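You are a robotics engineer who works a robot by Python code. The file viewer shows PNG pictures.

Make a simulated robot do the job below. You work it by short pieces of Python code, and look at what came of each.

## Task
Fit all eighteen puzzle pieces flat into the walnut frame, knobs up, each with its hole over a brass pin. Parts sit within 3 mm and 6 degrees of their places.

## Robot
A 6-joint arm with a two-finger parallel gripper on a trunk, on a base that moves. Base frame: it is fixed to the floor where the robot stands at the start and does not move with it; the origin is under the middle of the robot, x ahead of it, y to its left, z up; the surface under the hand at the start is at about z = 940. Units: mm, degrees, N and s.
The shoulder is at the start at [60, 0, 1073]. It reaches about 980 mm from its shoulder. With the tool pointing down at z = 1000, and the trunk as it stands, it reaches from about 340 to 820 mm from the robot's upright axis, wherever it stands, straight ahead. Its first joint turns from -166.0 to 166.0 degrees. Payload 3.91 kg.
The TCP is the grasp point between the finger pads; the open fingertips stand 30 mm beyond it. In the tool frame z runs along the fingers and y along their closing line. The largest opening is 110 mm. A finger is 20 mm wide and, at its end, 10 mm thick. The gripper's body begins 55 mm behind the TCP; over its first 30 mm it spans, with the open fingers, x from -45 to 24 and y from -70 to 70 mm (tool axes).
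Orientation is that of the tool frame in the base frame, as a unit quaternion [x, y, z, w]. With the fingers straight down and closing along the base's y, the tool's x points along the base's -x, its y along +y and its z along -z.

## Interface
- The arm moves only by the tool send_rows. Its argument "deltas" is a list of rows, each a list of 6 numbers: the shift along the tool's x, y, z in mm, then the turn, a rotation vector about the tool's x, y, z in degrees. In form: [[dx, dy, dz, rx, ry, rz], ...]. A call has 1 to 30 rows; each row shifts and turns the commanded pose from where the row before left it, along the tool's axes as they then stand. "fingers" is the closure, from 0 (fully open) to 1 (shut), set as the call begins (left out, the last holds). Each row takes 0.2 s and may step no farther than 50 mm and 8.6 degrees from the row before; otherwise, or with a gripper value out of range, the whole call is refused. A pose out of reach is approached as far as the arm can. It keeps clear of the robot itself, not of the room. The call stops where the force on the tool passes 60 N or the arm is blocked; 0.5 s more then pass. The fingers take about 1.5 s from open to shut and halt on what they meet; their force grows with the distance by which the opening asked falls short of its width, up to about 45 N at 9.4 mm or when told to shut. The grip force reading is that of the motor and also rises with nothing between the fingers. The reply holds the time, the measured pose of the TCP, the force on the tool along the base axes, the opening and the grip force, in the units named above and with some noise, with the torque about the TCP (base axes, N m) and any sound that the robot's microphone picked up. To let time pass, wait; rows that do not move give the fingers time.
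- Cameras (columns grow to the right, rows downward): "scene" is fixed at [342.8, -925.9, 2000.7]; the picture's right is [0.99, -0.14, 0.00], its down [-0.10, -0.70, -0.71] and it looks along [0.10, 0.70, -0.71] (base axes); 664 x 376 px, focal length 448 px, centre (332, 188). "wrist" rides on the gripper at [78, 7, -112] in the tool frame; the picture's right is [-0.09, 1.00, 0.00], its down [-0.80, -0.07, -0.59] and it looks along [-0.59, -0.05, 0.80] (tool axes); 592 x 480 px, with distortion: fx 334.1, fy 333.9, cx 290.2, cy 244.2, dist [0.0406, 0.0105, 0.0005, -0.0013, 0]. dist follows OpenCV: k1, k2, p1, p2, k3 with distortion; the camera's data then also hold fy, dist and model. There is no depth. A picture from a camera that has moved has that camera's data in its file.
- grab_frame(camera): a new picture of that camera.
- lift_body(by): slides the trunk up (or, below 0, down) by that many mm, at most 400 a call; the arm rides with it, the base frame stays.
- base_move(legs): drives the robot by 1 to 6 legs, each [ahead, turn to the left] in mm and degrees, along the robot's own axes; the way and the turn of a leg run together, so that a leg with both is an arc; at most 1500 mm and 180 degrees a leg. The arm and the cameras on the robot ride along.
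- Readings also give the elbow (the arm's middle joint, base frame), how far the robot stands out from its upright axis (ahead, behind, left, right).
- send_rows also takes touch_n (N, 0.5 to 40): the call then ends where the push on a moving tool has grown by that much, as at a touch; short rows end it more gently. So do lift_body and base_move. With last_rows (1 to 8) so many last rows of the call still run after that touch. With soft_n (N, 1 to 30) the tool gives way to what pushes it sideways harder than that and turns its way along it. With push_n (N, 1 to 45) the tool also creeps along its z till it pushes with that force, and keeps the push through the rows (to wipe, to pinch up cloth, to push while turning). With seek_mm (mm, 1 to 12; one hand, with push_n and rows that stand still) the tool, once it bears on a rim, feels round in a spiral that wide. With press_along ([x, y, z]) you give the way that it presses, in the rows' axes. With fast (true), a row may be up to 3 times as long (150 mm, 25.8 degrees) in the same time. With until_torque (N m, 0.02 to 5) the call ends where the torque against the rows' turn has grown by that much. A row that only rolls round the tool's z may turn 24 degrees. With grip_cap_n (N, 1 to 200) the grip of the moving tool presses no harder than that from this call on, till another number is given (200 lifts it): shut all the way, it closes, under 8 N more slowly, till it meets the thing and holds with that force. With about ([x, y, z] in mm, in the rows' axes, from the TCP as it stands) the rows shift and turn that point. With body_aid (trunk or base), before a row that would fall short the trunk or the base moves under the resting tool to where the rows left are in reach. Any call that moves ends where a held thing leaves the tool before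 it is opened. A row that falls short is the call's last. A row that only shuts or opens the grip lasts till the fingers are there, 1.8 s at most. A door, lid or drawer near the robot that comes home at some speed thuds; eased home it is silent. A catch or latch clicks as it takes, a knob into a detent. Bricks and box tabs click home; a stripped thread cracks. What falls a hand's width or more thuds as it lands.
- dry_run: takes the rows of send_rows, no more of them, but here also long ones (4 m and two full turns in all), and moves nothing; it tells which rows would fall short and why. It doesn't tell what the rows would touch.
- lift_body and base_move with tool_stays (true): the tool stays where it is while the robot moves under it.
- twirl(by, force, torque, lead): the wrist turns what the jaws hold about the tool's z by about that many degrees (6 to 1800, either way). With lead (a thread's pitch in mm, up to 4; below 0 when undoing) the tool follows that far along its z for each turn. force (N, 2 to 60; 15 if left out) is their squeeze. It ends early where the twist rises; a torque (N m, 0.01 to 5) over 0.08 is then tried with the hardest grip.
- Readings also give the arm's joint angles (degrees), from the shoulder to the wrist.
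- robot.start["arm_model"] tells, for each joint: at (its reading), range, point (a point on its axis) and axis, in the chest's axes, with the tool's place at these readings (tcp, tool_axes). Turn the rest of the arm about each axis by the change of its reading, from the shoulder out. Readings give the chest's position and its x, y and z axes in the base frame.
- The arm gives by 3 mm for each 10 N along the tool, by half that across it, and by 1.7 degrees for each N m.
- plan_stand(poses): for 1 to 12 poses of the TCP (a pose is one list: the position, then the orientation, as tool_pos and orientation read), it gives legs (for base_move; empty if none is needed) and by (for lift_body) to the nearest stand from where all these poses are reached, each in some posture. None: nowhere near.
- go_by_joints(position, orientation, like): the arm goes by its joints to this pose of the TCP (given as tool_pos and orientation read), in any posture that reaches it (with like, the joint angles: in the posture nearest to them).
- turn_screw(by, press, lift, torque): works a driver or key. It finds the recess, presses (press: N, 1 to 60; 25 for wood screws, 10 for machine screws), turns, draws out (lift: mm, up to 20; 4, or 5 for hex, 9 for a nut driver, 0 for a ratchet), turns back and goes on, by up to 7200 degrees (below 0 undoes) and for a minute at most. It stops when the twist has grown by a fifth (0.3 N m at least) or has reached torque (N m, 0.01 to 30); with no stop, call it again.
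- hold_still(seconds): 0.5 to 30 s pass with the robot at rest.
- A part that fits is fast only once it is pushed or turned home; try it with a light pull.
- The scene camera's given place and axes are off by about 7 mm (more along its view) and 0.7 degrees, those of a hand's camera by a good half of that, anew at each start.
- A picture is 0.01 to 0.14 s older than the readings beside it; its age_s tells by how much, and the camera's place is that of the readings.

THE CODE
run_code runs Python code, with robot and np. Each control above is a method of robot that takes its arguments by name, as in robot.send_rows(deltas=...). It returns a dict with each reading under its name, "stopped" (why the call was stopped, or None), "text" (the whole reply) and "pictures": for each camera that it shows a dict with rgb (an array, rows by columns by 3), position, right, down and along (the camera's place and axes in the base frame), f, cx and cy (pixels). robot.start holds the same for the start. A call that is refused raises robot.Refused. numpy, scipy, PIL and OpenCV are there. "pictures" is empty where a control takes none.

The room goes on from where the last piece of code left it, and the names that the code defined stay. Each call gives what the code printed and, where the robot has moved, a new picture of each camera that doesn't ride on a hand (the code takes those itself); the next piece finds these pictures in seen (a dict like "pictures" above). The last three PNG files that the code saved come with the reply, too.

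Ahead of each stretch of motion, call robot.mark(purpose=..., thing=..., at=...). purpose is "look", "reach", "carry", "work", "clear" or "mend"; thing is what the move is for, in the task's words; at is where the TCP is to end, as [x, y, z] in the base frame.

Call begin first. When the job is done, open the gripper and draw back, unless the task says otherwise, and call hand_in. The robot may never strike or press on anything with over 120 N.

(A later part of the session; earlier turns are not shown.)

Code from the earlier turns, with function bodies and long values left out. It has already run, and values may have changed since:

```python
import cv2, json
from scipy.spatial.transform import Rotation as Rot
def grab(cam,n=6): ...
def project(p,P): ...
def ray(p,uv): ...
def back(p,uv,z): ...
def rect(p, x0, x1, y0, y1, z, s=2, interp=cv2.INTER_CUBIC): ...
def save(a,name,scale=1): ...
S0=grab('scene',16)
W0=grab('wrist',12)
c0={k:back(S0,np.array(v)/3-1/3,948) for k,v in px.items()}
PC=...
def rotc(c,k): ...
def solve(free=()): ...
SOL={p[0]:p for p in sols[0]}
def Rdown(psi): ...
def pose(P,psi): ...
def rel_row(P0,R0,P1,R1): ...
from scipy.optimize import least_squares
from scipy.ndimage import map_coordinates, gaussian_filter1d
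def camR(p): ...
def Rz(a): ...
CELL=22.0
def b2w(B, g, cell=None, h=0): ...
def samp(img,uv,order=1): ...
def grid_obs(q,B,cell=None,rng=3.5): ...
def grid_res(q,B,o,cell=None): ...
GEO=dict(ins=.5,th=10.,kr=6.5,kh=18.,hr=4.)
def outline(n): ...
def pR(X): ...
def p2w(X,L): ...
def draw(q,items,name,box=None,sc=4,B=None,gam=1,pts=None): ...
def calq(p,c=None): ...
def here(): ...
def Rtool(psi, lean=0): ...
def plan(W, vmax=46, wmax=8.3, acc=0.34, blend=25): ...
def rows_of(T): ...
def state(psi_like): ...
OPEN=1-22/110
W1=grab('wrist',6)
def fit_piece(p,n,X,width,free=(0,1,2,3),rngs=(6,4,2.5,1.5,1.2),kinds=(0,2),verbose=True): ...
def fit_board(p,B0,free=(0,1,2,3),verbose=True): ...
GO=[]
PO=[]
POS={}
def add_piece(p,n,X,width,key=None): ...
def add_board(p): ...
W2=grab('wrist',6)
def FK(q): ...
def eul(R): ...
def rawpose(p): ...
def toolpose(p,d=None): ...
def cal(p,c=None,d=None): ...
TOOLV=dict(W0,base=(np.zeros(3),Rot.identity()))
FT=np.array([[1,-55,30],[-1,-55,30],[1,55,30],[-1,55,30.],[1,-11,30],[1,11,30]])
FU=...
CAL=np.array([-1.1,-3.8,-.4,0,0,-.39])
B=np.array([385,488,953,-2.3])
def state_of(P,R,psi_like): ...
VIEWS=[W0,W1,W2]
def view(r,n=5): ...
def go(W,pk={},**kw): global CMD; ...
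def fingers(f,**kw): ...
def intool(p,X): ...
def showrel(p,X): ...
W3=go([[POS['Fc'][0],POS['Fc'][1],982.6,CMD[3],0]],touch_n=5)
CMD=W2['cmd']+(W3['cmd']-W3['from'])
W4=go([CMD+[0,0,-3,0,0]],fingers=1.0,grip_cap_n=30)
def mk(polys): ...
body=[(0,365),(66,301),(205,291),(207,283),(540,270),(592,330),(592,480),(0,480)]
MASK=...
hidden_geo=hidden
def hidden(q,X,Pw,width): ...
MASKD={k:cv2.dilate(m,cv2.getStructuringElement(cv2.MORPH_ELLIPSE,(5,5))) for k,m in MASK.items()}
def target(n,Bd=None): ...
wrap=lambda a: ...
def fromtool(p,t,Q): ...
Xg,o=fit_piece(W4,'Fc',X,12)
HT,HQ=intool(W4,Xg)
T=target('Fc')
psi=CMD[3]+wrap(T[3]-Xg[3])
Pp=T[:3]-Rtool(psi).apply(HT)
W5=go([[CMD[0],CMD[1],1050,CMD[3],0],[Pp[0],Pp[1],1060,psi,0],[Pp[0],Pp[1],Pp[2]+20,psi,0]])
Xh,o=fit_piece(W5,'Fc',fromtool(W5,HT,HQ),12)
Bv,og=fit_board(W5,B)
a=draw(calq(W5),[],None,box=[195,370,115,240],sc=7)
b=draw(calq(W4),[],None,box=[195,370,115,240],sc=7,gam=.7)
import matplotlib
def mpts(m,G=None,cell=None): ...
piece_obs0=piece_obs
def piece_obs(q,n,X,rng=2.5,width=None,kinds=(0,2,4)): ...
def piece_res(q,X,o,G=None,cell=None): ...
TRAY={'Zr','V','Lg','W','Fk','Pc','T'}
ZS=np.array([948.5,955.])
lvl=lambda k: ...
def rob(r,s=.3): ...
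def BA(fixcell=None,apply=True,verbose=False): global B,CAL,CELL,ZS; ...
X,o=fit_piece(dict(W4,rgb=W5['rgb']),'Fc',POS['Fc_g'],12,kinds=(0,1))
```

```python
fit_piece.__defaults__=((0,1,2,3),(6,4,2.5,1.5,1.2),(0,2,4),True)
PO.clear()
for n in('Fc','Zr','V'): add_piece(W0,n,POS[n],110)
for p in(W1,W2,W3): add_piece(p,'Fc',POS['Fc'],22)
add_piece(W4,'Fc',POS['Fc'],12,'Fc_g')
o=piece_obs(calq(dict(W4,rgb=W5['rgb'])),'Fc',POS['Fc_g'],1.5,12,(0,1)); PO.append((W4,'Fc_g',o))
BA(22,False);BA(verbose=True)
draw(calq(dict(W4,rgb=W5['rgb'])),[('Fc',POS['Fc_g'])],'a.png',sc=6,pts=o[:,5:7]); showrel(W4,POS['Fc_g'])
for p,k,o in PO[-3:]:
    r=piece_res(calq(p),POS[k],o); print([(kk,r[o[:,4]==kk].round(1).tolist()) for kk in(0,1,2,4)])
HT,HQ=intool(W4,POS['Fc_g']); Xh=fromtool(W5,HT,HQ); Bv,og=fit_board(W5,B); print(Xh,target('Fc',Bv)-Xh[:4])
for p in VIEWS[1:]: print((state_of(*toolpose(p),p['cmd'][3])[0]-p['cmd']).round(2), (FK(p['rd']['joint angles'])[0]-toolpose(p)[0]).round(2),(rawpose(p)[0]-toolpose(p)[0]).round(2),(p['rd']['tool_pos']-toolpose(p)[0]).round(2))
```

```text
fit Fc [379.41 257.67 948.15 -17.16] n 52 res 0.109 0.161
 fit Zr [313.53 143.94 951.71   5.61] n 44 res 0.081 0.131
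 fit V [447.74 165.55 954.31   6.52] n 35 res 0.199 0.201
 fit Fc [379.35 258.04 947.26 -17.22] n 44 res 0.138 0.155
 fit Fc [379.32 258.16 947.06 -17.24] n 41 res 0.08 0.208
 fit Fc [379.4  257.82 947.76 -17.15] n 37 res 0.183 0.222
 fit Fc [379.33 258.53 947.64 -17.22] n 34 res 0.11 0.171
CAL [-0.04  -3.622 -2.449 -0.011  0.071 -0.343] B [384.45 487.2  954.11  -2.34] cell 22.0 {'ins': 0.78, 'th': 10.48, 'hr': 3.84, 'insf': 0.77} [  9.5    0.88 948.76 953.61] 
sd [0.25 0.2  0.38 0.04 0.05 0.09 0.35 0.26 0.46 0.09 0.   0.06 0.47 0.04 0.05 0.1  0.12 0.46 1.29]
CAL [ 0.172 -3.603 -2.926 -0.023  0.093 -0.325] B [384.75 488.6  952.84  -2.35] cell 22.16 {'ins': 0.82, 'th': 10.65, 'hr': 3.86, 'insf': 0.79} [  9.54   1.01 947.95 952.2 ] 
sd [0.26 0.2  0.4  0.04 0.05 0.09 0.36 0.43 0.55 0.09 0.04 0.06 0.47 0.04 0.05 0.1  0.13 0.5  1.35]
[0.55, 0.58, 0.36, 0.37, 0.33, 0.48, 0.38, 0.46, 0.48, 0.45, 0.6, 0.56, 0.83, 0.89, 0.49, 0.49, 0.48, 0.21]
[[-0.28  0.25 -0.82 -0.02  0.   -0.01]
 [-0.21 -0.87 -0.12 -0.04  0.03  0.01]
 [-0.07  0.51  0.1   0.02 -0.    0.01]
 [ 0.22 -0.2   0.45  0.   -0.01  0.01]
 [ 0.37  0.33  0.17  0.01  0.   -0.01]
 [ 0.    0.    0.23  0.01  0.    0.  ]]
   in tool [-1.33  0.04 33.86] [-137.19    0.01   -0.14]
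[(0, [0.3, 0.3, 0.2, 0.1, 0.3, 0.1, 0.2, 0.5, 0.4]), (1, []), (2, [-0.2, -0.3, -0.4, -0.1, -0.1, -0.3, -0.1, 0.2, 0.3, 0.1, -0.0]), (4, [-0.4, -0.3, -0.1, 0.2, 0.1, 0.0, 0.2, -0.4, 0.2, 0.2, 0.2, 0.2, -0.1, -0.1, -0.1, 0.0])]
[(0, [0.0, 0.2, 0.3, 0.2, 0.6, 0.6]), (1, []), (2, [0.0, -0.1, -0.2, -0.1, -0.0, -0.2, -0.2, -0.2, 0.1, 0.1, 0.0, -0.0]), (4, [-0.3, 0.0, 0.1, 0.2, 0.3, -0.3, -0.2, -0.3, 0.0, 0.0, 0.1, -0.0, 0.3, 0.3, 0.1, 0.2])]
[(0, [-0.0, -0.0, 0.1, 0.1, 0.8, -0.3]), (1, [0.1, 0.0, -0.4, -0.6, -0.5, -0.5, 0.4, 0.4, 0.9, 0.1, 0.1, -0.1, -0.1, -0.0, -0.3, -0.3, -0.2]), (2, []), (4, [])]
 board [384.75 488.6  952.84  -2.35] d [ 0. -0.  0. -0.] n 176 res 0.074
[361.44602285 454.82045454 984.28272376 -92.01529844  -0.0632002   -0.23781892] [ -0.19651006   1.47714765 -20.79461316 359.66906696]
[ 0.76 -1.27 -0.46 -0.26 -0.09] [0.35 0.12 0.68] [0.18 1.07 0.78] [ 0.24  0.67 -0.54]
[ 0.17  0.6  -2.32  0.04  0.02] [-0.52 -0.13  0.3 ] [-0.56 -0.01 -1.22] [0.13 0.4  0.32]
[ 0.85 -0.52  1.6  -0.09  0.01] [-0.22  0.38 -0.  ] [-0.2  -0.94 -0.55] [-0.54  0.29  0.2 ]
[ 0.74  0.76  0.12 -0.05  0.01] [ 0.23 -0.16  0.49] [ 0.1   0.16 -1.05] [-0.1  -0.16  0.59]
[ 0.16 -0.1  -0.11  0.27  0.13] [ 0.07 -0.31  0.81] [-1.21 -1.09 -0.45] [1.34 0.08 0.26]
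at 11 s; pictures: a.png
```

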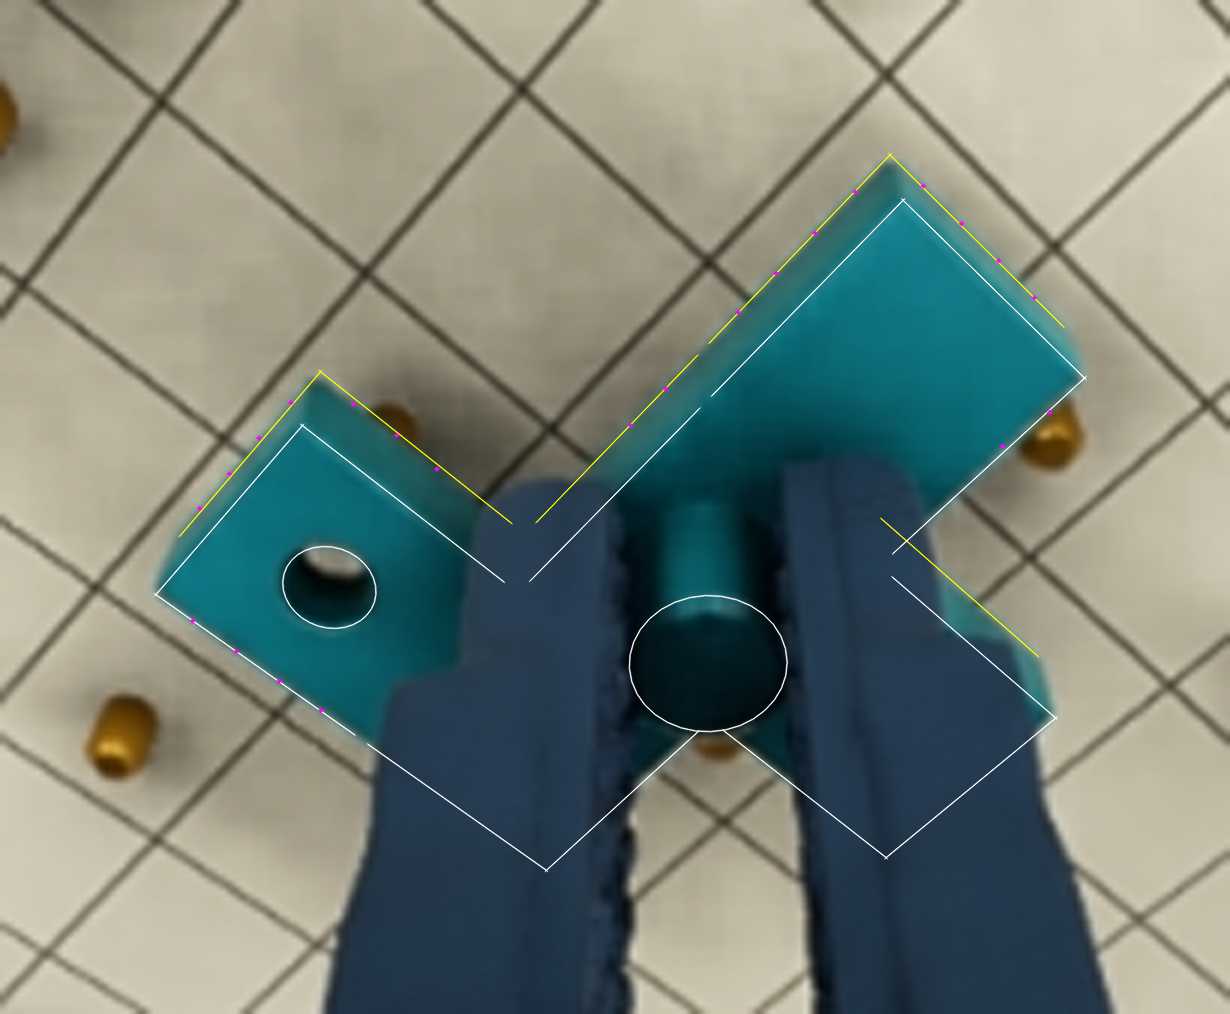

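```python
def toolpose(p,d=None):
    if 'base' not in p:
        P,R=rawpose(p)
        if 'rd' in p:
            Pf,Rf=FK(p['rd']['joint angles']); Pf=Pf+[0,0,-.45]
            dz=112-p['rd']['trunk travel left (down, up)'][1]
            if dz: Pf[2]+=p['rd']['chest position'][2]-1072.6
            P=.1*P+.3*np.array(p['rd']['tool_pos'])+.6*Pf; R=Rot.concatenate([R,Rot.from_quat(p['rd']['orientation']),Rf]).mean([.3,.25,.45])
        p['base']=(P,R)
    P,R=p['base']; d=p.get('d',np.zeros(6)) if d is None else d
    return P+d[:3],Rot.from_rotvec(d[3:],degrees=True)*R
for p in VIEWS: p.pop('base',None); p.pop('d',None)
BA(verbose=True)
HT,HQ=intool(W4,POS['Fc_g'])
def offset(p,n):
    Xh=fromtool(p,HT,HQ); Bv,og=fit_board(p,B); e=target(n,Bv)-Xh[:4]; e[3]=wrap(e[3]); print(' offset to place',e.round(2),'tilt',Xh[4:].round(2)); return e
e=offset(W5,'Fc')
W6=go([CMD+[e[0],e[1],e[2]+11.5,e[3],0]],touch_n=4); e=offset(W6,'Fc')
draw(calq(W6),[('Fc',fromtool(W6,HT,HQ))],'a.png',box=[150,450,80,300],sc=4);
```

```text
CAL [ 0.152 -3.584 -2.9   -0.023  0.094 -0.308] B [384.88 488.46 953.12  -2.37] cell 22.14 {'ins': 0.83, 'th': 10.59, 'hr': 3.85, 'insf': 0.8} [  9.53   1.   948.16 952.44] 
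sd [0.26 0.2  0.4  0.04 0.05 0.09 0.36 0.43 0.55 0.09 0.04 0.06 0.47 0.04 0.05 0.1  0.13 0.5  1.35]
[0.55, 0.59, 0.36, 0.37, 0.33, 0.48, 0.37, 0.43, 0.48, 0.43, 0.62, 0.56, 0.64, 0.5, 0.26, 0.51, 0.35, 0.09]
[[-0.25  0.26 -0.58 -0.01  0.01 -0.02]
 [-0.26 -0.38 -0.03 -0.01  0.04  0.01]
 [-0.15  0.21 -0.11  0.    0.    0.  ]
 [ 0.37 -0.03  0.42  0.   -0.01  0.01]
 [ 0.31 -0.04  0.22  0.    0.   -0.01]
 [ 0.    0.    0.09  0.    0.    0.  ]]
 board [384.88 488.46 953.12  -2.37] d [ 0. -0.  0.  0.] n 176 res 0.074
 offset to place [ -0.22   1.47 -20.75  -0.35] tilt [-0.06 -0.23]
rows 1 t 11.4 stop None at [ 360.1   454.35 1009.22   44.68    0.06] err [ 0.02 -1.04  0.22  0.14  0.06] -0.09 F [0.6, -0.5, -0.8] w 11.6 26.5 []
 board [384.17 487.86 953.63  -2.36] d [-0.72 -0.6   0.51  0.01] n 165 res 0.082
 offset to place [ -0.38   0.32 -11.18   0.14] tilt [-0.13 -0.2 ]
at 11 s; pictures: scene, a.png
```

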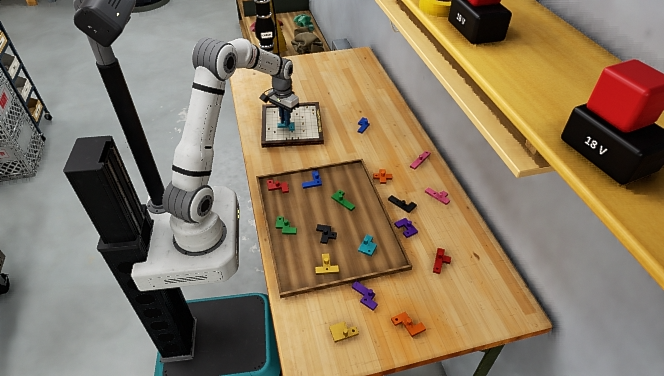

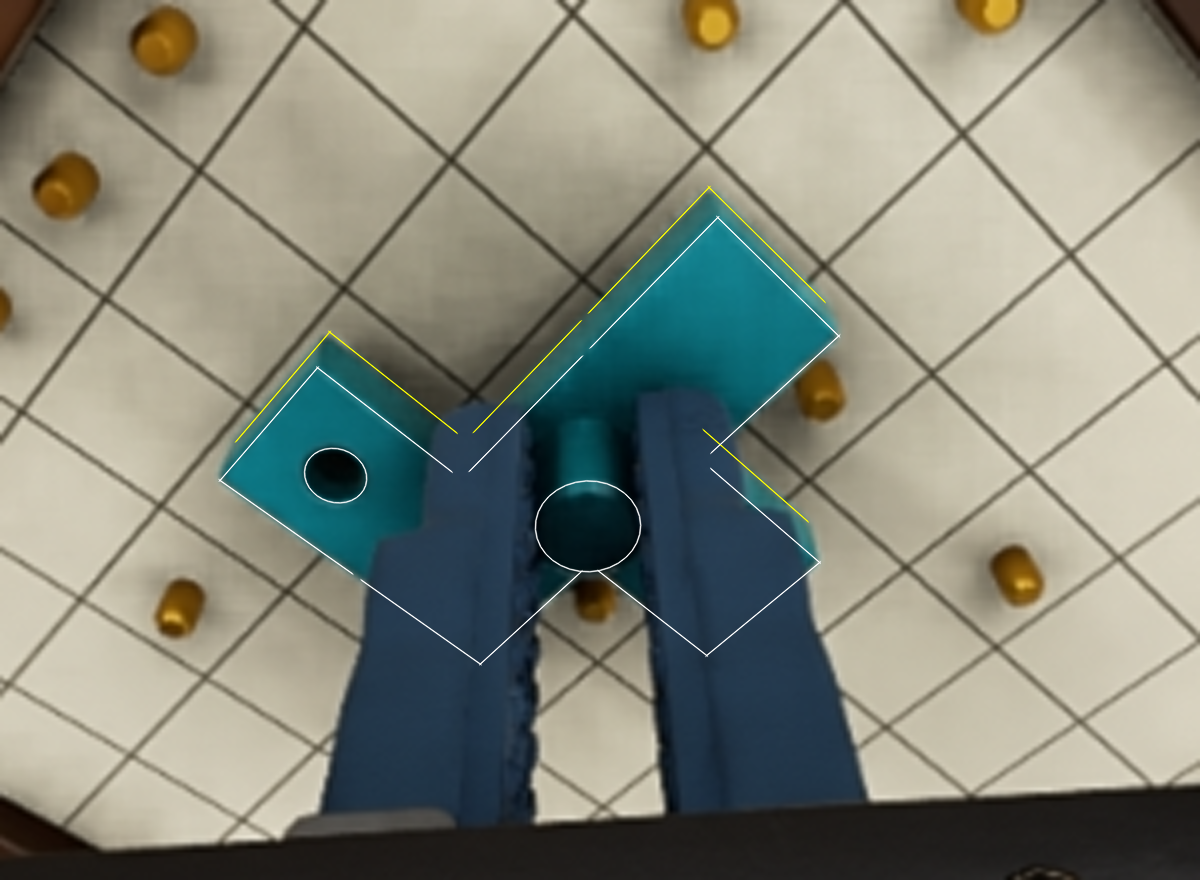

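```python
c_=CMD.copy()
W7=go([CMD+[e[0],e[1],e[2]-1.5,e[3],0]],touch_n=3); print(W7['rd']['text']); e=offset(W7,'Fc')
draw(calq(W7),[('Fc',fromtool(W7,HT,HQ))],'a.png',box=[170,420,100,290],sc=5);
```

```text
rows 2 t 12.8 stop stopped in row 2: the force on the tool changed by as much as was asked; the commanded pose now lies on the row's line, as far along as the tool got at [360.56 455.14 995.94  44.67   0.09] err [ 0.87 -0.57 -0.39 -0.01  0.09] -0.05 F [0.7, 0.7, 0.5] w 11.6 26.7 []
clock: 12.8
tool_pos: [360.8, 454.9, 995.3]
orientation: [-0.38, 0.925, 0.0, 0.0]
force: [0.7, 0.7, 0.5]
ft_torque: [-0.01, 0.07, 0.02]
grip_width: 11.6
finger_force: 26.7
joint angles: [-56.6, 29.7, 0.0, 98.6, -0.1, 51.5, 12.0]
elbow: [189.9, 191.6, 1401.6]
joints allow a turn about the tool's z of: [160.0, -180.0]
trunk travel left (down, up): [-498.0, 112.0]
robot x, y, heading: [1.1, -1.4, 0.0]
stands out: [417.0, 260.0, 514.0, 263.0]
chest position: [1.9, 0.1, 1072.6]
chest axes: [[1.0, 0.0, -0.0001], [0.0, 1.0, -0.0001], [0.0001, 0.0001, 1.0]]
stopped in row 2: the force on the tool changed by as much as was asked; the commanded pose now lies on the row's line, as far along as the tool got
 board [384.86 488.08 953.23  -2.37] d [-0.02 -0.37  0.11 -0.  ] n 146 res 0.084
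 offset to place [-0.15 -0.27  1.7   0.14] tilt [-0.08 -0.18]
at 13 s; pictures: scene, a.png
```

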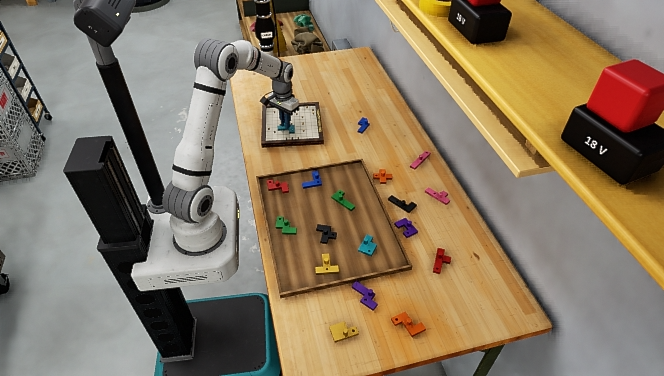

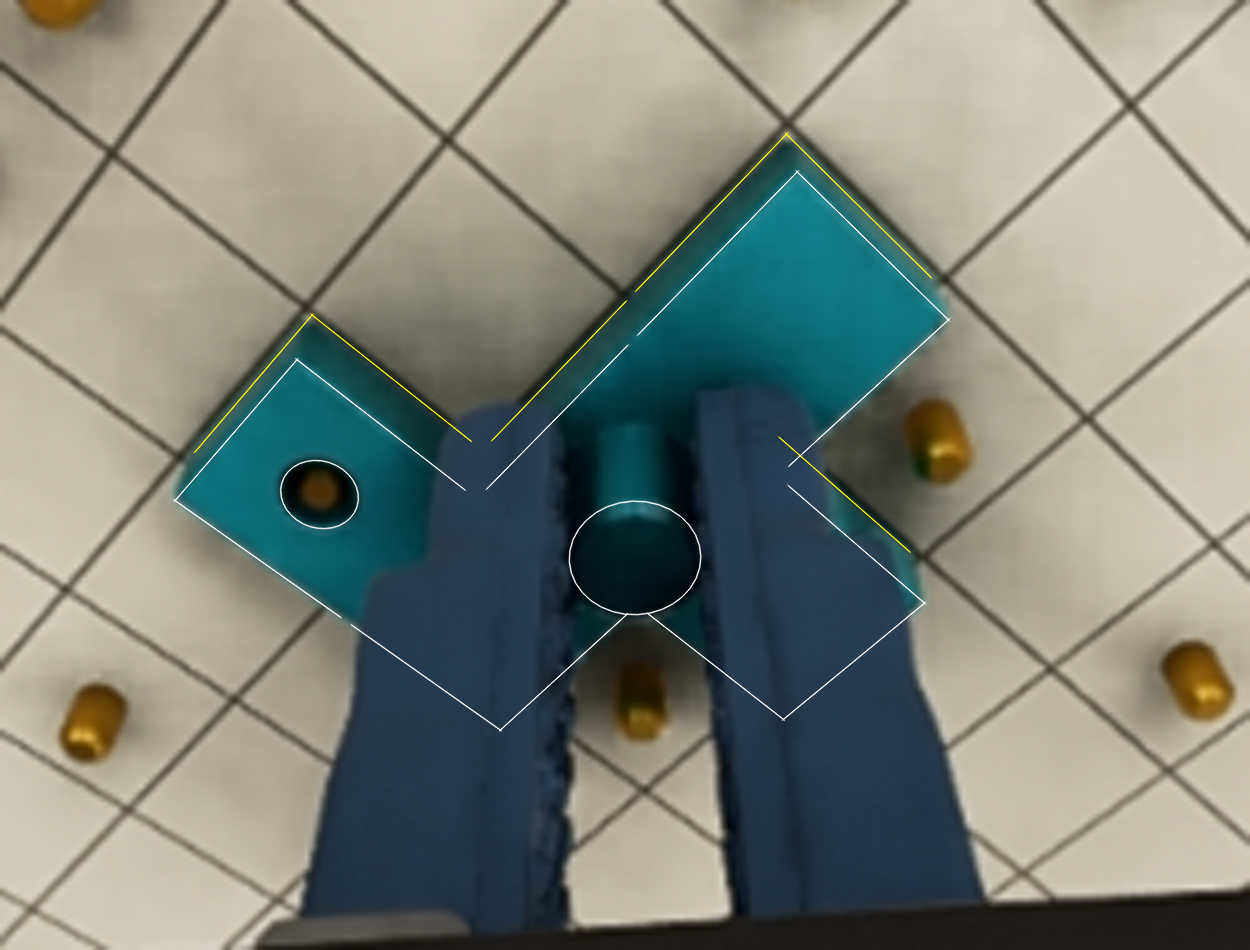

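```python
CMD=np.r_[W7['cmd'][:2],CMD[2],W7['cmd'][3:]]
robot.mark(purpose='clear',thing='cyan F puzzle piece',at=[CMD[0],CMD[1],1045])
W8=fingers(OPEN)
add_board(W6);add_board(W7);Bv=add_board(W8)
X,o=fit_piece(W8,'Fc',fromtool(W8,HT,HQ)[:4],22,free=(0,1,3),rngs=(2,1.5),kinds=(0,1,2)); print(target('Fc',Bv)-X)
BA()
q=calq(W5)
for g,uv in(((1,2),(987,252)),((0,3),(1190,241)),((3,0),(590,267)),((5,0),(452,463))):
    r=least_squares(lambda h:project(q,b2w(B,g,h=h[0]))-(np.array(uv)/3-1/3),[8.]); print('pin h',r.x,r.fun)
RIM=dict(a=.5,b=18.,h=11.)
def rim_pts(m,Bd,Rm=None):  # m: gx,gy,nx,ny,kind(0 inner top,1 outer top)
    Rm=RIM if Rm is None else Rm
    off=np.where(m[...,4]==0,Rm['a'],Rm['b'])
    return b2w(Bd,m[...,:2]+m[...,2:4]*off[...,None]/CELL,h=Rm['h'])
def rim_obs(q,Bd,rng=3,mask='shut'):
    img=q['rgb'];H,Wd=img.shape[:2];out=[];ss=np.arange(-rng-1.5,rng+1.51,.25)
    L=[((-.5,j/2),(-1,0)) for j in range(19)]+[((8.5,j/2),(1,0)) for j in range(19)]+[((i/2,-.5),(0,-1)) for i in range(17)]+[((i/2,9.5),(0,1)) for i in range(17)]
    for g,d in L:
        for k in(0,1):
            m=np.array([[g[0]-d[1]*s,g[1]+d[0]*s,*d,k] for s in np.linspace(-.2,.2,11)]); Pw=rim_pts(m,Bd)
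            if ((Pw-q['position'])@q['along']).min()<30: continue
            nw=Rz(Bd[3])@np.r_[d,0]*(1 if k else -1)
            if (q['position']-Pw[5])@nw>-3: continue
            uv=project(q,Pw)
            if uv.min()<7 or uv[:,0].max()>Wd-8 or uv[:,1].max()>H-8: continue
            t=uv[-1]-uv[0]; t/=np.linalg.norm(t); nn=np.array([-t[1],t[0]])
            if (project(q,Pw[5]+nw)-uv[5])@nn<0: nn=-nn
            U=uv[:,None]+ss[None,:,None]*nn
            if mask and samp(MASK[mask],U,0).any(): continue
            y=samp(img,U).mean(0)@[.3,.59,.11]; mag=gaussian_filter1d(y,2,order=1,mode='nearest')*4
            i=6+np.argmax(mag[6:-6])
            if mag[i]<8 or mag[i]<mag[i-1] or mag[i]<mag[i+1]: continue
            s=ss[i]+.125*(mag[i-1]-mag[i+1])/(mag[i-1]-2*mag[i]+mag[i+1])
            if k==0:
                c=samp(img,uv+(s+2.5)*nn).mean(0)
                if (c.max()-c.min())/c.max()>.3: continue
            out.append(np.r_[m[5],uv[5]+s*nn,nn])
    return np.array(out).reshape(-1,9)
def rim_res(q,Bd,o,Rm=None): return ((project(q,rim_pts(o[:,:5],Bd,Rm))-o[:,5:7])*o[:,7:9]).sum(1)
for rng in(7,3,2):
    RO=[(calq(p),rim_obs(calq(p),B,rng,None if p is W0 else 'open' if p['rd']['grip_width']>16 else 'shut')) for p,_ in GO]
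    r=least_squares(lambda x:np.concatenate([rim_res(q,B,o,dict(zip('abh',x))) for q,o in RO]),[RIM[k] for k in 'abh'],loss='cauchy',f_scale=.4); RIM=dict(zip('abh',r.x)); print(RIM,len(r.fun),np.median(abs(r.fun)))
a=draw(RO[0][0],[],None,box=[0,592,0,310],sc=2,pts=RO[0][1][:,5:7]);b=draw(RO[-1][0],[('Fc',X)],None,box=[0,592,0,310],sc=2,pts=RO[-1][1][:,5:7]); save(np.vstack([a,b]),'a.png')
```

```text
fingers t 13.4 None at [360.55 455.11 995.29  44.67   0.04] -0.05 F [0.3, -0.5, -0.3] w 21.8 0.1
 board [384.17 487.86 953.63  -2.36] d [-0.72 -0.6   0.51  0.01] n 165 res 0.082
 board [384.86 488.08 953.23  -2.37] d [-0.02 -0.37  0.11 -0.  ] n 146 res 0.084
 board [384.77 487.96 952.79  -2.37] d [-0.11 -0.5  -0.34  0.  ] n 141 res 0.088
 fit Fc [361.42 455.77 961.46 -92.51] n 35 res 0.247 0.564
[ -0.14483472  -0.08164529   1.91310451 360.14575   ]
CAL [ 0.12  -3.647 -2.769 -0.031  0.08  -0.338] B [384.68 488.16 953.27  -2.34] cell 22.118 {'ins': 0.82, 'th': 10.56, 'hr': 3.85, 'insf': 0.8} [  9.53   0.97 948.24 952.57] 
sd [0.23 0.15 0.39 0.03 0.03 0.08 0.27 0.29 0.46 0.08 0.03 0.06 0.46 0.04 0.05 0.1  0.13 0.46 1.31]
pin h [9.68291823] [ 0.23579563 -0.09901506]
pin h [8.537358] [ 0.32225719 -0.39143394]
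pin h [7.73333206] [-1.00233693 -0.98997062]
pin h [6.60525268] [-0.74949626 -0.66329424]
{'a': np.float64(0.1046520226082572), 'b': np.float64(15.984538264618589), 'h': np.float64(8.082299314386509)} 92 0.1055098674858077
{'a': np.float64(0.12590784304178967), 'b': np.float64(15.951080053508983), 'h': np.float64(8.161504043809298)} 169 0.13593492282698477
{'a': np.float64(0.12701754784174799), 'b': np.float64(15.949378027545501), 'h': np.float64(8.16605762297558)} 170 0.13869944793584832
at 13 s; pictures: scene, a.png
```

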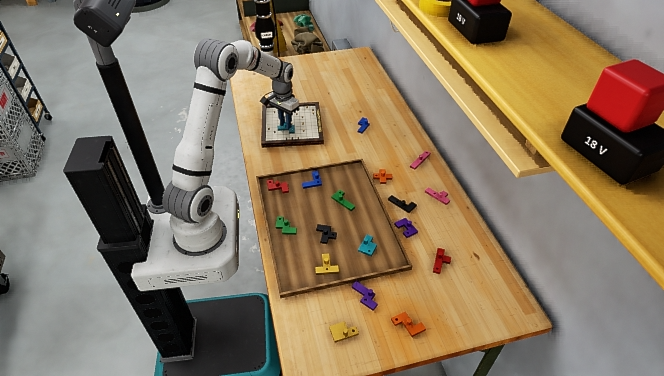

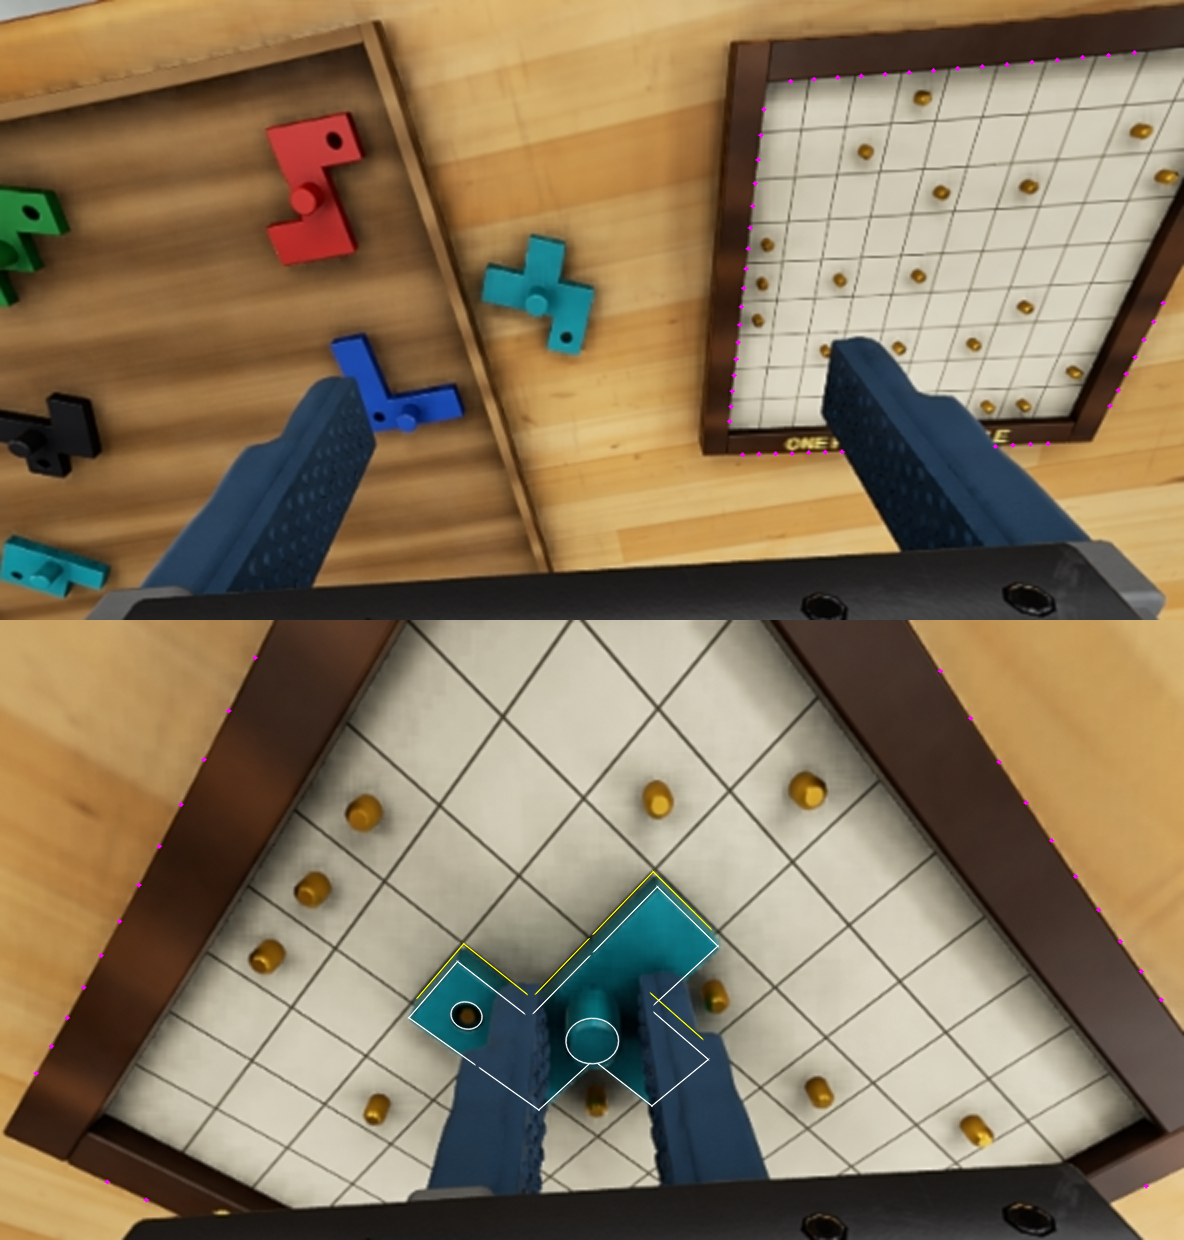

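```python
PLACED={'Fc':None}
holes={'Nb':(172,150),'Fc':(270,155),'I':(297,97),'X':(133,182),'Zr':(120,134),'V':(241,214),'Lg':(185,89),'Yp':(178,163),'Lk':(153,162),'W':(146,104),'Fk':(253,216),'U':(189,260),'Pc':(197,258),'T':(188,242),'Yr':(133,272),'Np':(190,237),'Py':(270,199),'Zo':(113,145)}
SO={};EST={}
for n,h in holes.items():
    Hw=np.r_[round(c0[n][0])-65+h[0]/3,round(c0[n][1])+65-h[1]/3,948]; th=PC[n][0]
    X=np.r_[Hw-Rz(th)@np.r_[np.array(PC[n][1][0])*CELL,0],th]
    for rng in(2,1.2):
        o=piece_obs(S0,n,X,rng,None); r=least_squares(lambda x:piece_res(S0,np.r_[x[:2],948,x[2]],o),X[[0,1,3]],loss='soft_l1',f_scale=.3); X[[0,1,3]]=r.x
    SO[n]=project(S0,X[:3]); EST[n]=X
# extra references seen by the hand camera
known={k:POS[k] for k in('Fc','Zr','V')}
for n,p,uv,w in(('Nb',W1,(25.2,289),22),('W',W0,(15.3,106),110),('Fk',W0,(22,231.5),110),('Pc',W0,(8.5,287.5),110)):
    Hw=back(calq(p),uv,ZS[lvl(n)]); th=EST[n][3]; known[n]=np.r_[Hw-Rz(th)@np.r_[np.array(PC[n][1][0])*CELL,0],th]
for k in known: print(k,known[k].round(1),EST[k].round(1))
def scam(x):
    q=dict(S0); q['position']=S0['position']+x[:3]; q['right'],q['down'],q['along']=(Rot.from_rotvec(x[3:],degrees=True)*camR(S0)).as_matrix().T; return q
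def rescene():
    r=least_squares(lambda x:np.r_[np.concatenate([(project(scam(x),known[k][:3])-SO[k])/.3 for k in known]),x[:3]/8,x[3:]/.7],np.zeros(6),loss='soft_l1')
    for n in EST: EST[n][:3]=back(scam(r.x),SO[n],ZS[lvl(n)])
    return r
r=rescene(); print(r.x,r.fun.round(1))
for n in EST: print(n,EST[n].round(1),target(n).round(1))
# visibility score of each piece in the hand against hand angle
VIS={}
qq=calq(TOOLV)
base=dict(W0,base=(np.zeros(3),Rtool(0)),d=np.zeros(6)); qq=calq(base)
AL=np.arange(0,360,10)
for n in PC:
    v=[]
    m=np.array([np.r_[g+np.array([-d[1],d[0]])*o,d,0] for g,d in outline(n) for o in(-.3,-.1,.1,.3)]+[np.r_[PC[n][1][0],np.cos(a),np.sin(a),2] for a in np.arange(12)*np.pi/6])
    for al in AL:
        X=np.array([0,0,-33.,-al]); Pw=p2w(X,mpts(m)); h=hidden(qq,X,Pw,12); N=(np.c_[m[:,2:4],0*m[:,0]]@Rz(-al).T)[~h]; P_=Pw[~h]
        J=np.c_[N[:,:2],P_[:,0]*N[:,1]-P_[:,1]*N[:,0]]; C=np.linalg.inv(J.T@J+1e-4*np.eye(3))
        v.append(max(np.sqrt(np.trace(A@C@A.T)) for A in[np.array([[1,0,-p[1]],[0,1,p[0]]]) for p in Pw[::4]])+.15*h[-12:].mean())
    VIS[n]=np.array(v); print(n,np.minimum(VIS[n]*10,99).round().astype(int).tolist())
```

```text
Fc [379.4 257.8 948.2 -17.2] [376.4 255.5 948.  -17.2]
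Zr [313.5 144.4 952.6   5.6] [309.5 151.8 948.    4.4]
V [448.6 164.9 952.6   6.4] [443.8 171.5 948.    7.7]
Nb [675.1 454.8 948.2  51.9] [668.7 441.5 948.   51.9]
W [332.  -31.3 952.6  -9.8] [327.7 -22.1 948.   -9.8]
Fk [449.1 -82.7 952.6 -18.1] [443.  -75.3 948.  -18.1]
Pc [ 562.8 -134.2  952.6   55.1] [ 554.5 -126.8  948.    55.1]
[  2.04667313 -23.73849735   3.34740196   0.48677338  -0.6052344    0.49927744] [-0.2 -0.8  0.6  0.2  0.7  1.6 -0.5 -0.5 -0.9 -0.  -0.4 -0.4  0.8  0.5  0.3 -3.   0.4  0.7 -0.9  0.7]
Nb [675.5 453.7 948.2  51.9] [340.9 501.  963.8 177.7]
Fc [379.6 256.5 948.2 -17.2] [361.2 455.9 963.8 267.7]
I [831.6 224.  948.2  43.5] [473.5 495.6 963.8  87.7]
X [678.1 154.  948.2 -11.6] [320.6 546.1 963.8 267.7]
Zr [312.9 144.7 952.6   4.4] [447.8 408.1 963.8  -2.3]
V [448.2 167.4 952.6   7.7] [424.8 386.9 963.8 267.7]
Lg [515.1  53.6 952.6 -49.5] [453.2 540.7 963.8 267.7]
Yp [845.3  29.1 948.2 -51.9] [432.9 585.8 963.8 177.7]
Lk [713.    8.6 948.2 -51.7] [322.4 590.3 963.8 177.7]
W [332.8 -31.5 952.6  -9.8] [359.4 411.7 963.8 177.7]
Fk [449.4 -83.3 952.6 -18.1] [406.3 476.2 963.8 177.7]
U [710.9 -79.4 948.2  22.8] [364.8 544.3 963.8  -2.3]
Pc [ 562.2 -133.6  952.6   55.1] [387.8 565.5 963.8  87.7]
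T [ 438.  -190.8  952.6   -2.8] [408.1 520.4 963.8  87.7]
Yr [ 769.1 -207.7  948.2   63.5] [296.7 502.8 963.8  87.7]
Np [ 543.6 -305.3  948.2  -45.6] [294.  436.5 963.8  87.7]
Py [ 458.8 -410.6  948.2   12.3] [336.4 390.5 963.8  -2.3]
Zo [ 625.4 -403.2  948.2   17.1] [449.6 452.3 963.8  -2.3]
Nb [6, 8, 7, 7, 9, 9, 10, 10, 8, 6, 7, 6, 7, 7, 8, 12, 9, 7, 14, 7, 6, 9, 6, 6, 5, 5, 5, 5, 4, 4, 4, 4, 5, 5, 5, 6]
Np [7, 6, 6, 5, 5, 4, 4, 4, 4, 5, 5, 5, 5, 5, 6, 10, 7, 7, 13, 7, 7, 11, 8, 8, 7, 6, 6, 6, 8, 9, 10, 9, 9, 8, 8, 8]
Fc [7, 9, 7, 6, 5, 5, 7, 12, 12, 11, 8, 5, 5, 5, 6, 5, 5, 5, 6, 6, 5, 5, 6, 10, 6, 5, 6, 6, 6, 4, 4, 5, 6, 5, 6, 7]
Fk [5, 6, 6, 7, 7, 8, 7, 6, 6, 7, 10, 10, 8, 7, 6, 5, 6, 7, 6, 6, 5, 5, 5, 5, 5, 5, 5, 6, 7, 6, 7, 8, 12, 7, 6, 5]
I [5, 6, 8, 10, 8, 6, 4, 4, 4, 4, 4, 4, 5, 5, 6, 9, 6, 6, 17, 6, 5, 8, 6, 6, 5, 5, 4, 4, 4, 4, 4, 5, 8, 11, 9, 7]
X [6, 6, 5, 5, 6, 8, 5, 5, 6, 6, 6, 6, 7, 7, 10, 7, 6, 5, 4, 6, 6, 7, 7, 10, 7, 6, 6, 6, 6, 5, 5, 6, 8, 5, 5, 5]
Zr [10, 7, 5, 5, 5, 5, 6, 6, 7, 7, 9, 8, 6, 5, 5, 7, 16, 16, 11, 9, 6, 5, 5, 5, 5, 5, 5, 6, 7, 6, 5, 6, 8, 10, 13, 14]
Zo [6, 6, 5, 5, 5, 5, 5, 6, 7, 8, 16, 15, 9, 6, 5, 6, 8, 9, 8, 7, 6, 6, 5, 5, 5, 5, 6, 7, 13, 12, 9, 8, 7, 5, 6, 7]
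V [5, 6, 6, 6, 5, 6, 6, 5, 6, 7, 7, 5, 5, 6, 7, 6, 6, 6, 7, 7, 7, 10, 9, 16, 22, 8, 6, 5, 6, 6, 7, 7, 8, 7, 7, 6]
Lg [18, 6, 6, 8, 6, 6, 5, 5, 7, 7, 8, 8, 6, 5, 6, 8, 16, 17, 11, 8, 6, 5, 4, 4, 4, 4, 4, 4, 4, 4, 5, 5, 6, 10, 7, 6]
Lk [6, 13, 12, 11, 10, 7, 5, 6, 7, 6, 6, 6, 7, 7, 7, 11, 8, 6, 7, 6, 6, 10, 8, 8, 7, 6, 6, 6, 6, 6, 6, 5, 5, 5, 5, 5]
Yp [7, 8, 5, 6, 7, 10, 6, 6, 6, 6, 6, 6, 6, 7, 8, 12, 8, 6, 7, 6, 6, 10, 8, 7, 7, 6, 6, 6, 6, 6, 6, 5, 7, 6, 5, 6]
Yr [7, 7, 5, 5, 6, 7, 5, 5, 5, 5, 4, 4, 4, 5, 8, 11, 8, 7, 5, 6, 8, 11, 8, 6, 5, 5, 5, 5, 6, 6, 6, 6, 9, 6, 6, 6]
W [7, 6, 5, 5, 5, 5, 5, 5, 7, 7, 10, 8, 6, 5, 5, 7, 13, 13, 11, 8, 6, 6, 5, 5, 5, 5, 6, 7, 11, 11, 9, 8, 7, 6, 6, 8]
U [5, 6, 6, 6, 6, 6, 5, 5, 6, 6, 13, 13, 13, 12, 7, 6, 7, 8, 8, 8, 8, 7, 6, 6, 9, 16, 15, 10, 8, 6, 6, 5, 5, 5, 5, 5]
Pc [9, 9, 6, 6, 7, 10, 6, 6, 6, 6, 5, 5, 5, 5, 5, 5, 6, 7, 8, 12, 13, 9, 7, 6, 7, 10, 9, 8, 8, 7, 7, 6, 10, 7, 6, 7]
Py [5, 7, 7, 8, 10, 15, 8, 8, 7, 7, 8, 8, 7, 6, 10, 12, 12, 10, 8, 6, 5, 5, 5, 6, 6, 6, 6, 6, 6, 6, 8, 8, 10, 9, 7, 6]
T [6, 6, 6, 6, 5, 6, 5, 5, 6, 7, 7, 5, 5, 6, 7, 6, 6, 6, 6, 7, 7, 7, 8, 8, 8, 8, 7, 5, 7, 7, 8, 8, 7, 7, 7, 7]
at 13 s; pictures: none, as the robot has not moved
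```

```python
import random
az=lambda P:np.degrees(np.arctan2(P[1],P[0]-60))
LEAN={'I':20,'Yp':16,'Nb':10}
def clear_of(n,psi,m):
    d=Rz(-psi)@(target(m)[:3]-target(n)[:3]); ex=6 if n in LEAN else 0
    return np.hypot(max(abs(d[0])-10-ex,0),max(abs(d[1])-23,0))-6.2
CAND={}
for n in PC:
    if n in PLACED: continue
    L=[]; t0=wrap(target(n)[3]-EST[n][3])
    for pg in range(-200,215,5):
        if abs(az(EST[n])-pg)>150: continue
        le=LEAN.get(n,0); wr=EST[n][:3]+[0,0,85]+Rtool(pg,le).apply([0,0,-205])-Rz(pg)@[24*np.sin(np.radians(le)),0,0]
        if np.linalg.norm(wr-[60,0,1073])>758: continue
        for t in(t0,t0-360*np.sign(t0)):
            pp=pg+t
            if abs(t)>200 or abs(az(target(n))-pp)>150: continue
            if min(clear_of(n,pp,m) for m in PC if m!=n)<1.5: continue
            v=np.mean([np.interp((pg-EST[n][3]+s)%360,np.r_[AL,360],np.r_[VIS[n],VIS[n][0]]) for s in(-5,0,5)])
            L.append((pg,pp,max(abs(t)/8.3,np.linalg.norm(EST[n][:2]-target(n)[:2])/46)+40*v,v))
    CAND[n]=np.array(L)
TG={n:target(n) for n in PC}
def dp(order,start,psi0,ret=False):
    c=np.zeros(1);pp=np.array([psi0]);prev=start;bk=[];pen=0
    for i,n in enumerate(order):
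        C=CAND[n]; dr=abs(C[:,0][None]-pp[:,None])/8.3
        M=c[:,None]+np.maximum(dr,np.linalg.norm(EST[n][:2]-TG[prev][:2])/46)+.3*dr
        bk.append(M.argmin(0)); c=M.min(0)+C[:,2]; pp=C[:,1]; prev=n
        if n in LEAN: pen+=3*max(0,2-i)+3*max(0,i-7)
    if not ret: return c.min()+pen
    j=c.argmin();out=[]
    for n,b in zip(order[::-1],bk[::-1]): out.append((n,*CAND[n][j])); j=b[j]
    return out[::-1]
random.seed(1); order=list(CAND); cur=dp(order,'Fc',44.7); best=(cur,order)
for it in range(15000):
    o2=order[:]; o2.insert(random.randrange(17),o2.pop(random.randrange(17))); c=dp(o2,'Fc',44.7)
    if c<cur or random.random()<np.exp((cur-c)/(1.5*(1-it/15000)+.02)): order,cur=o2,c
    if cur<best[0]: best=(cur,order)
PLAN=dp(best[1],'Fc',44.7,True); done=['Fc']
for n,pg,pp,c,v in PLAN: print(n,pg,round(pp),round(v,2),'clear',round(min(clear_of(n,pp,m) for m in done),1)); done.append(n)
```

```text
Zr 30.0 23 0.48 clear 68.7
Lg 15.0 -28 0.54 clear 93.9
I -20.0 24 0.42 clear 20.3
Nb 0.0 126 0.44 clear 26.3
V 125.0 25 0.52 clear 13.6
Zo 65.0 46 0.48 clear 17.6
Yp 45.0 -85 0.6 clear 24.4
W -125.0 62 0.5 clear 23.8
T 65.0 156 0.51 clear 20.5
Pc 135.0 168 0.58 clear 19.5
Lk 140.0 9 0.62 clear 45.7
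X 15.0 -66 0.48 clear 23.3
Yr -50.0 -26 0.46 clear 20.2
Py 10.0 -5 0.57 clear 5.0
Np 5.0 138 0.45 clear 36.6
Fk 135.0 -29 0.55 clear 13.1
U -20.0 -45 0.52 clear 2.1
at 13 s; pictures: none, as the robot has not moved
```

```python
PL={n:(pg,pp) for n,pg,pp,_,_ in PLAN}
NAME={'Nb':'blue N','Fc':'cyan F','I':'pink I','X':'orange X','Zr':'red Z','V':'blue V','Lg':'green L','Yp':'pink Y','Lk':'black L','W':'green W','Fk':'black F','U':'purple U','Pc':'cyan P','T':'yellow T','Yr':'red Y','Np':'purple N','Py':'yellow P','Zo':'orange Z'}
NAME={k:v+' puzzle piece' for k,v in NAME.items()}
SEAT=9.0
def target(n,Bd=None):
    Bd=B if Bd is None else Bd
    return np.r_[b2w(Bd,SOL[n][2],h=SEAT),SOL[n][1]*90+Bd[3]]
def grip_pos(X,psi,le):
    if not le: return X[:3]+[0,0,33.2]
    l=np.radians(le); P=X[:3]-Rtool(psi,le).apply([1,0,24]); P[2]=X[2]+2.6+30*np.cos(l)+9.5*np.sin(l); return P
def coarse(p,n,X,span=14):
    q=calq(p); img=cv2.GaussianBlur(q['rgb'],(0,0),.8); E=outline(n)
    mk_=lambda off:np.array([np.r_[(g+np.array([-d[1],d[0]])*o)*CELL+d*off,0] for g,d in E for o in(-.3,0,.3)])
    Li,Lo=mk_(-2.6),mk_(1.2); best=(-1e9,None)
    cc=np.array([np.r_[np.array(c)*CELL,0] for c in PC[n][1][2:]]); uv=project(q,p2w(X,cc)); ok=samp(MASKD['open'],uv,0)==0
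    ref=samp(S0['rgb'],project(scam(SC),p2w(EST[n],cc))); ref=np.median(ref,0)
    ft=lambda a:np.concatenate([a/(a.sum(-1,keepdims=True)+30),.12*np.log(a.sum(-1,keepdims=True)+30)],-1)
    sim=np.exp(-((ft(img)-ft(ref))**2).sum(-1)/.04)
    g=np.arange(-span,span+.1,1.); D=np.stack(np.meshgrid(g,g,[0]),-1).reshape(-1,1,3)
    for dth in np.arange(-6,6.1,2):
        Y=X+[0,0,0,dth]; ui=project(q,p2w(Y,Li)+D); uo=project(q,p2w(Y,Lo)+D)
        ok=(samp(MASK['open'],ui,0)==0)&(samp(MASK['open'],uo,0)==0)
        s=((samp(sim,ui)-samp(sim,uo)+np.minimum(np.linalg.norm(samp(img,ui)-samp(img,uo),axis=-1),50)/150)*ok).sum(1)
        if s.max()>best[0]: best=(s.max(),Y+np.r_[D[s.argmax(),0],0])
    return best[1]
SC=rescene().x
REC={}
def approach(n):
    psi=PL[n][0]; le=LEAN.get(n,0); G=grip_pos(EST[n],psi,le)
    robot.mark(purpose='reach',thing=NAME[n],at=G.round(1).tolist())
    up=np.r_[CMD[:2],CMD[2]+48,CMD[3:]]; end=np.r_[G[:2],G[2]+27,psi,le]; mid=up+(end-up)*.85; mid[2]=1032
    p=go([up,mid,end],pk=dict(acc=.26,blend=40)); measure(p,n); return p
def measure(p,n):
    X=coarse(p,n,EST[n]); X,o=fit_piece(p,n,X,22,free=(0,1,3),rngs=(3,2,1.5)); fit_piece(p,n,X,22,rngs=(1.5,))
    print(' vs scene',(X-EST[n]).round(1)); REC[n]=dict(hover=p,X=X)
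    draw(calq(p),[(n,X)],'a.png',box=[130,460,60,280],sc=3,pts=o[:,5:7],gam=.75)
p=approach('Zr')
```

```text
rows 11 t 16.1 stop None at [ 313.52  144.98 1012.1    30.24   -0.04] err [ 0.6   0.28 -0.67  0.24 -0.04] 0.07 F [-0.3, 0.4, -1.0] w 21.8 0.0 []
 fit Zr [313.64 145.86 952.57   5.77] n 40 res 0.154 0.351
 fit Zr [313.21 145.2  954.35   5.69] n 40 res 0.091 0.31
 vs scene [0.7 1.2 0.  1.4]
at 16 s; pictures: scene, a.png
```

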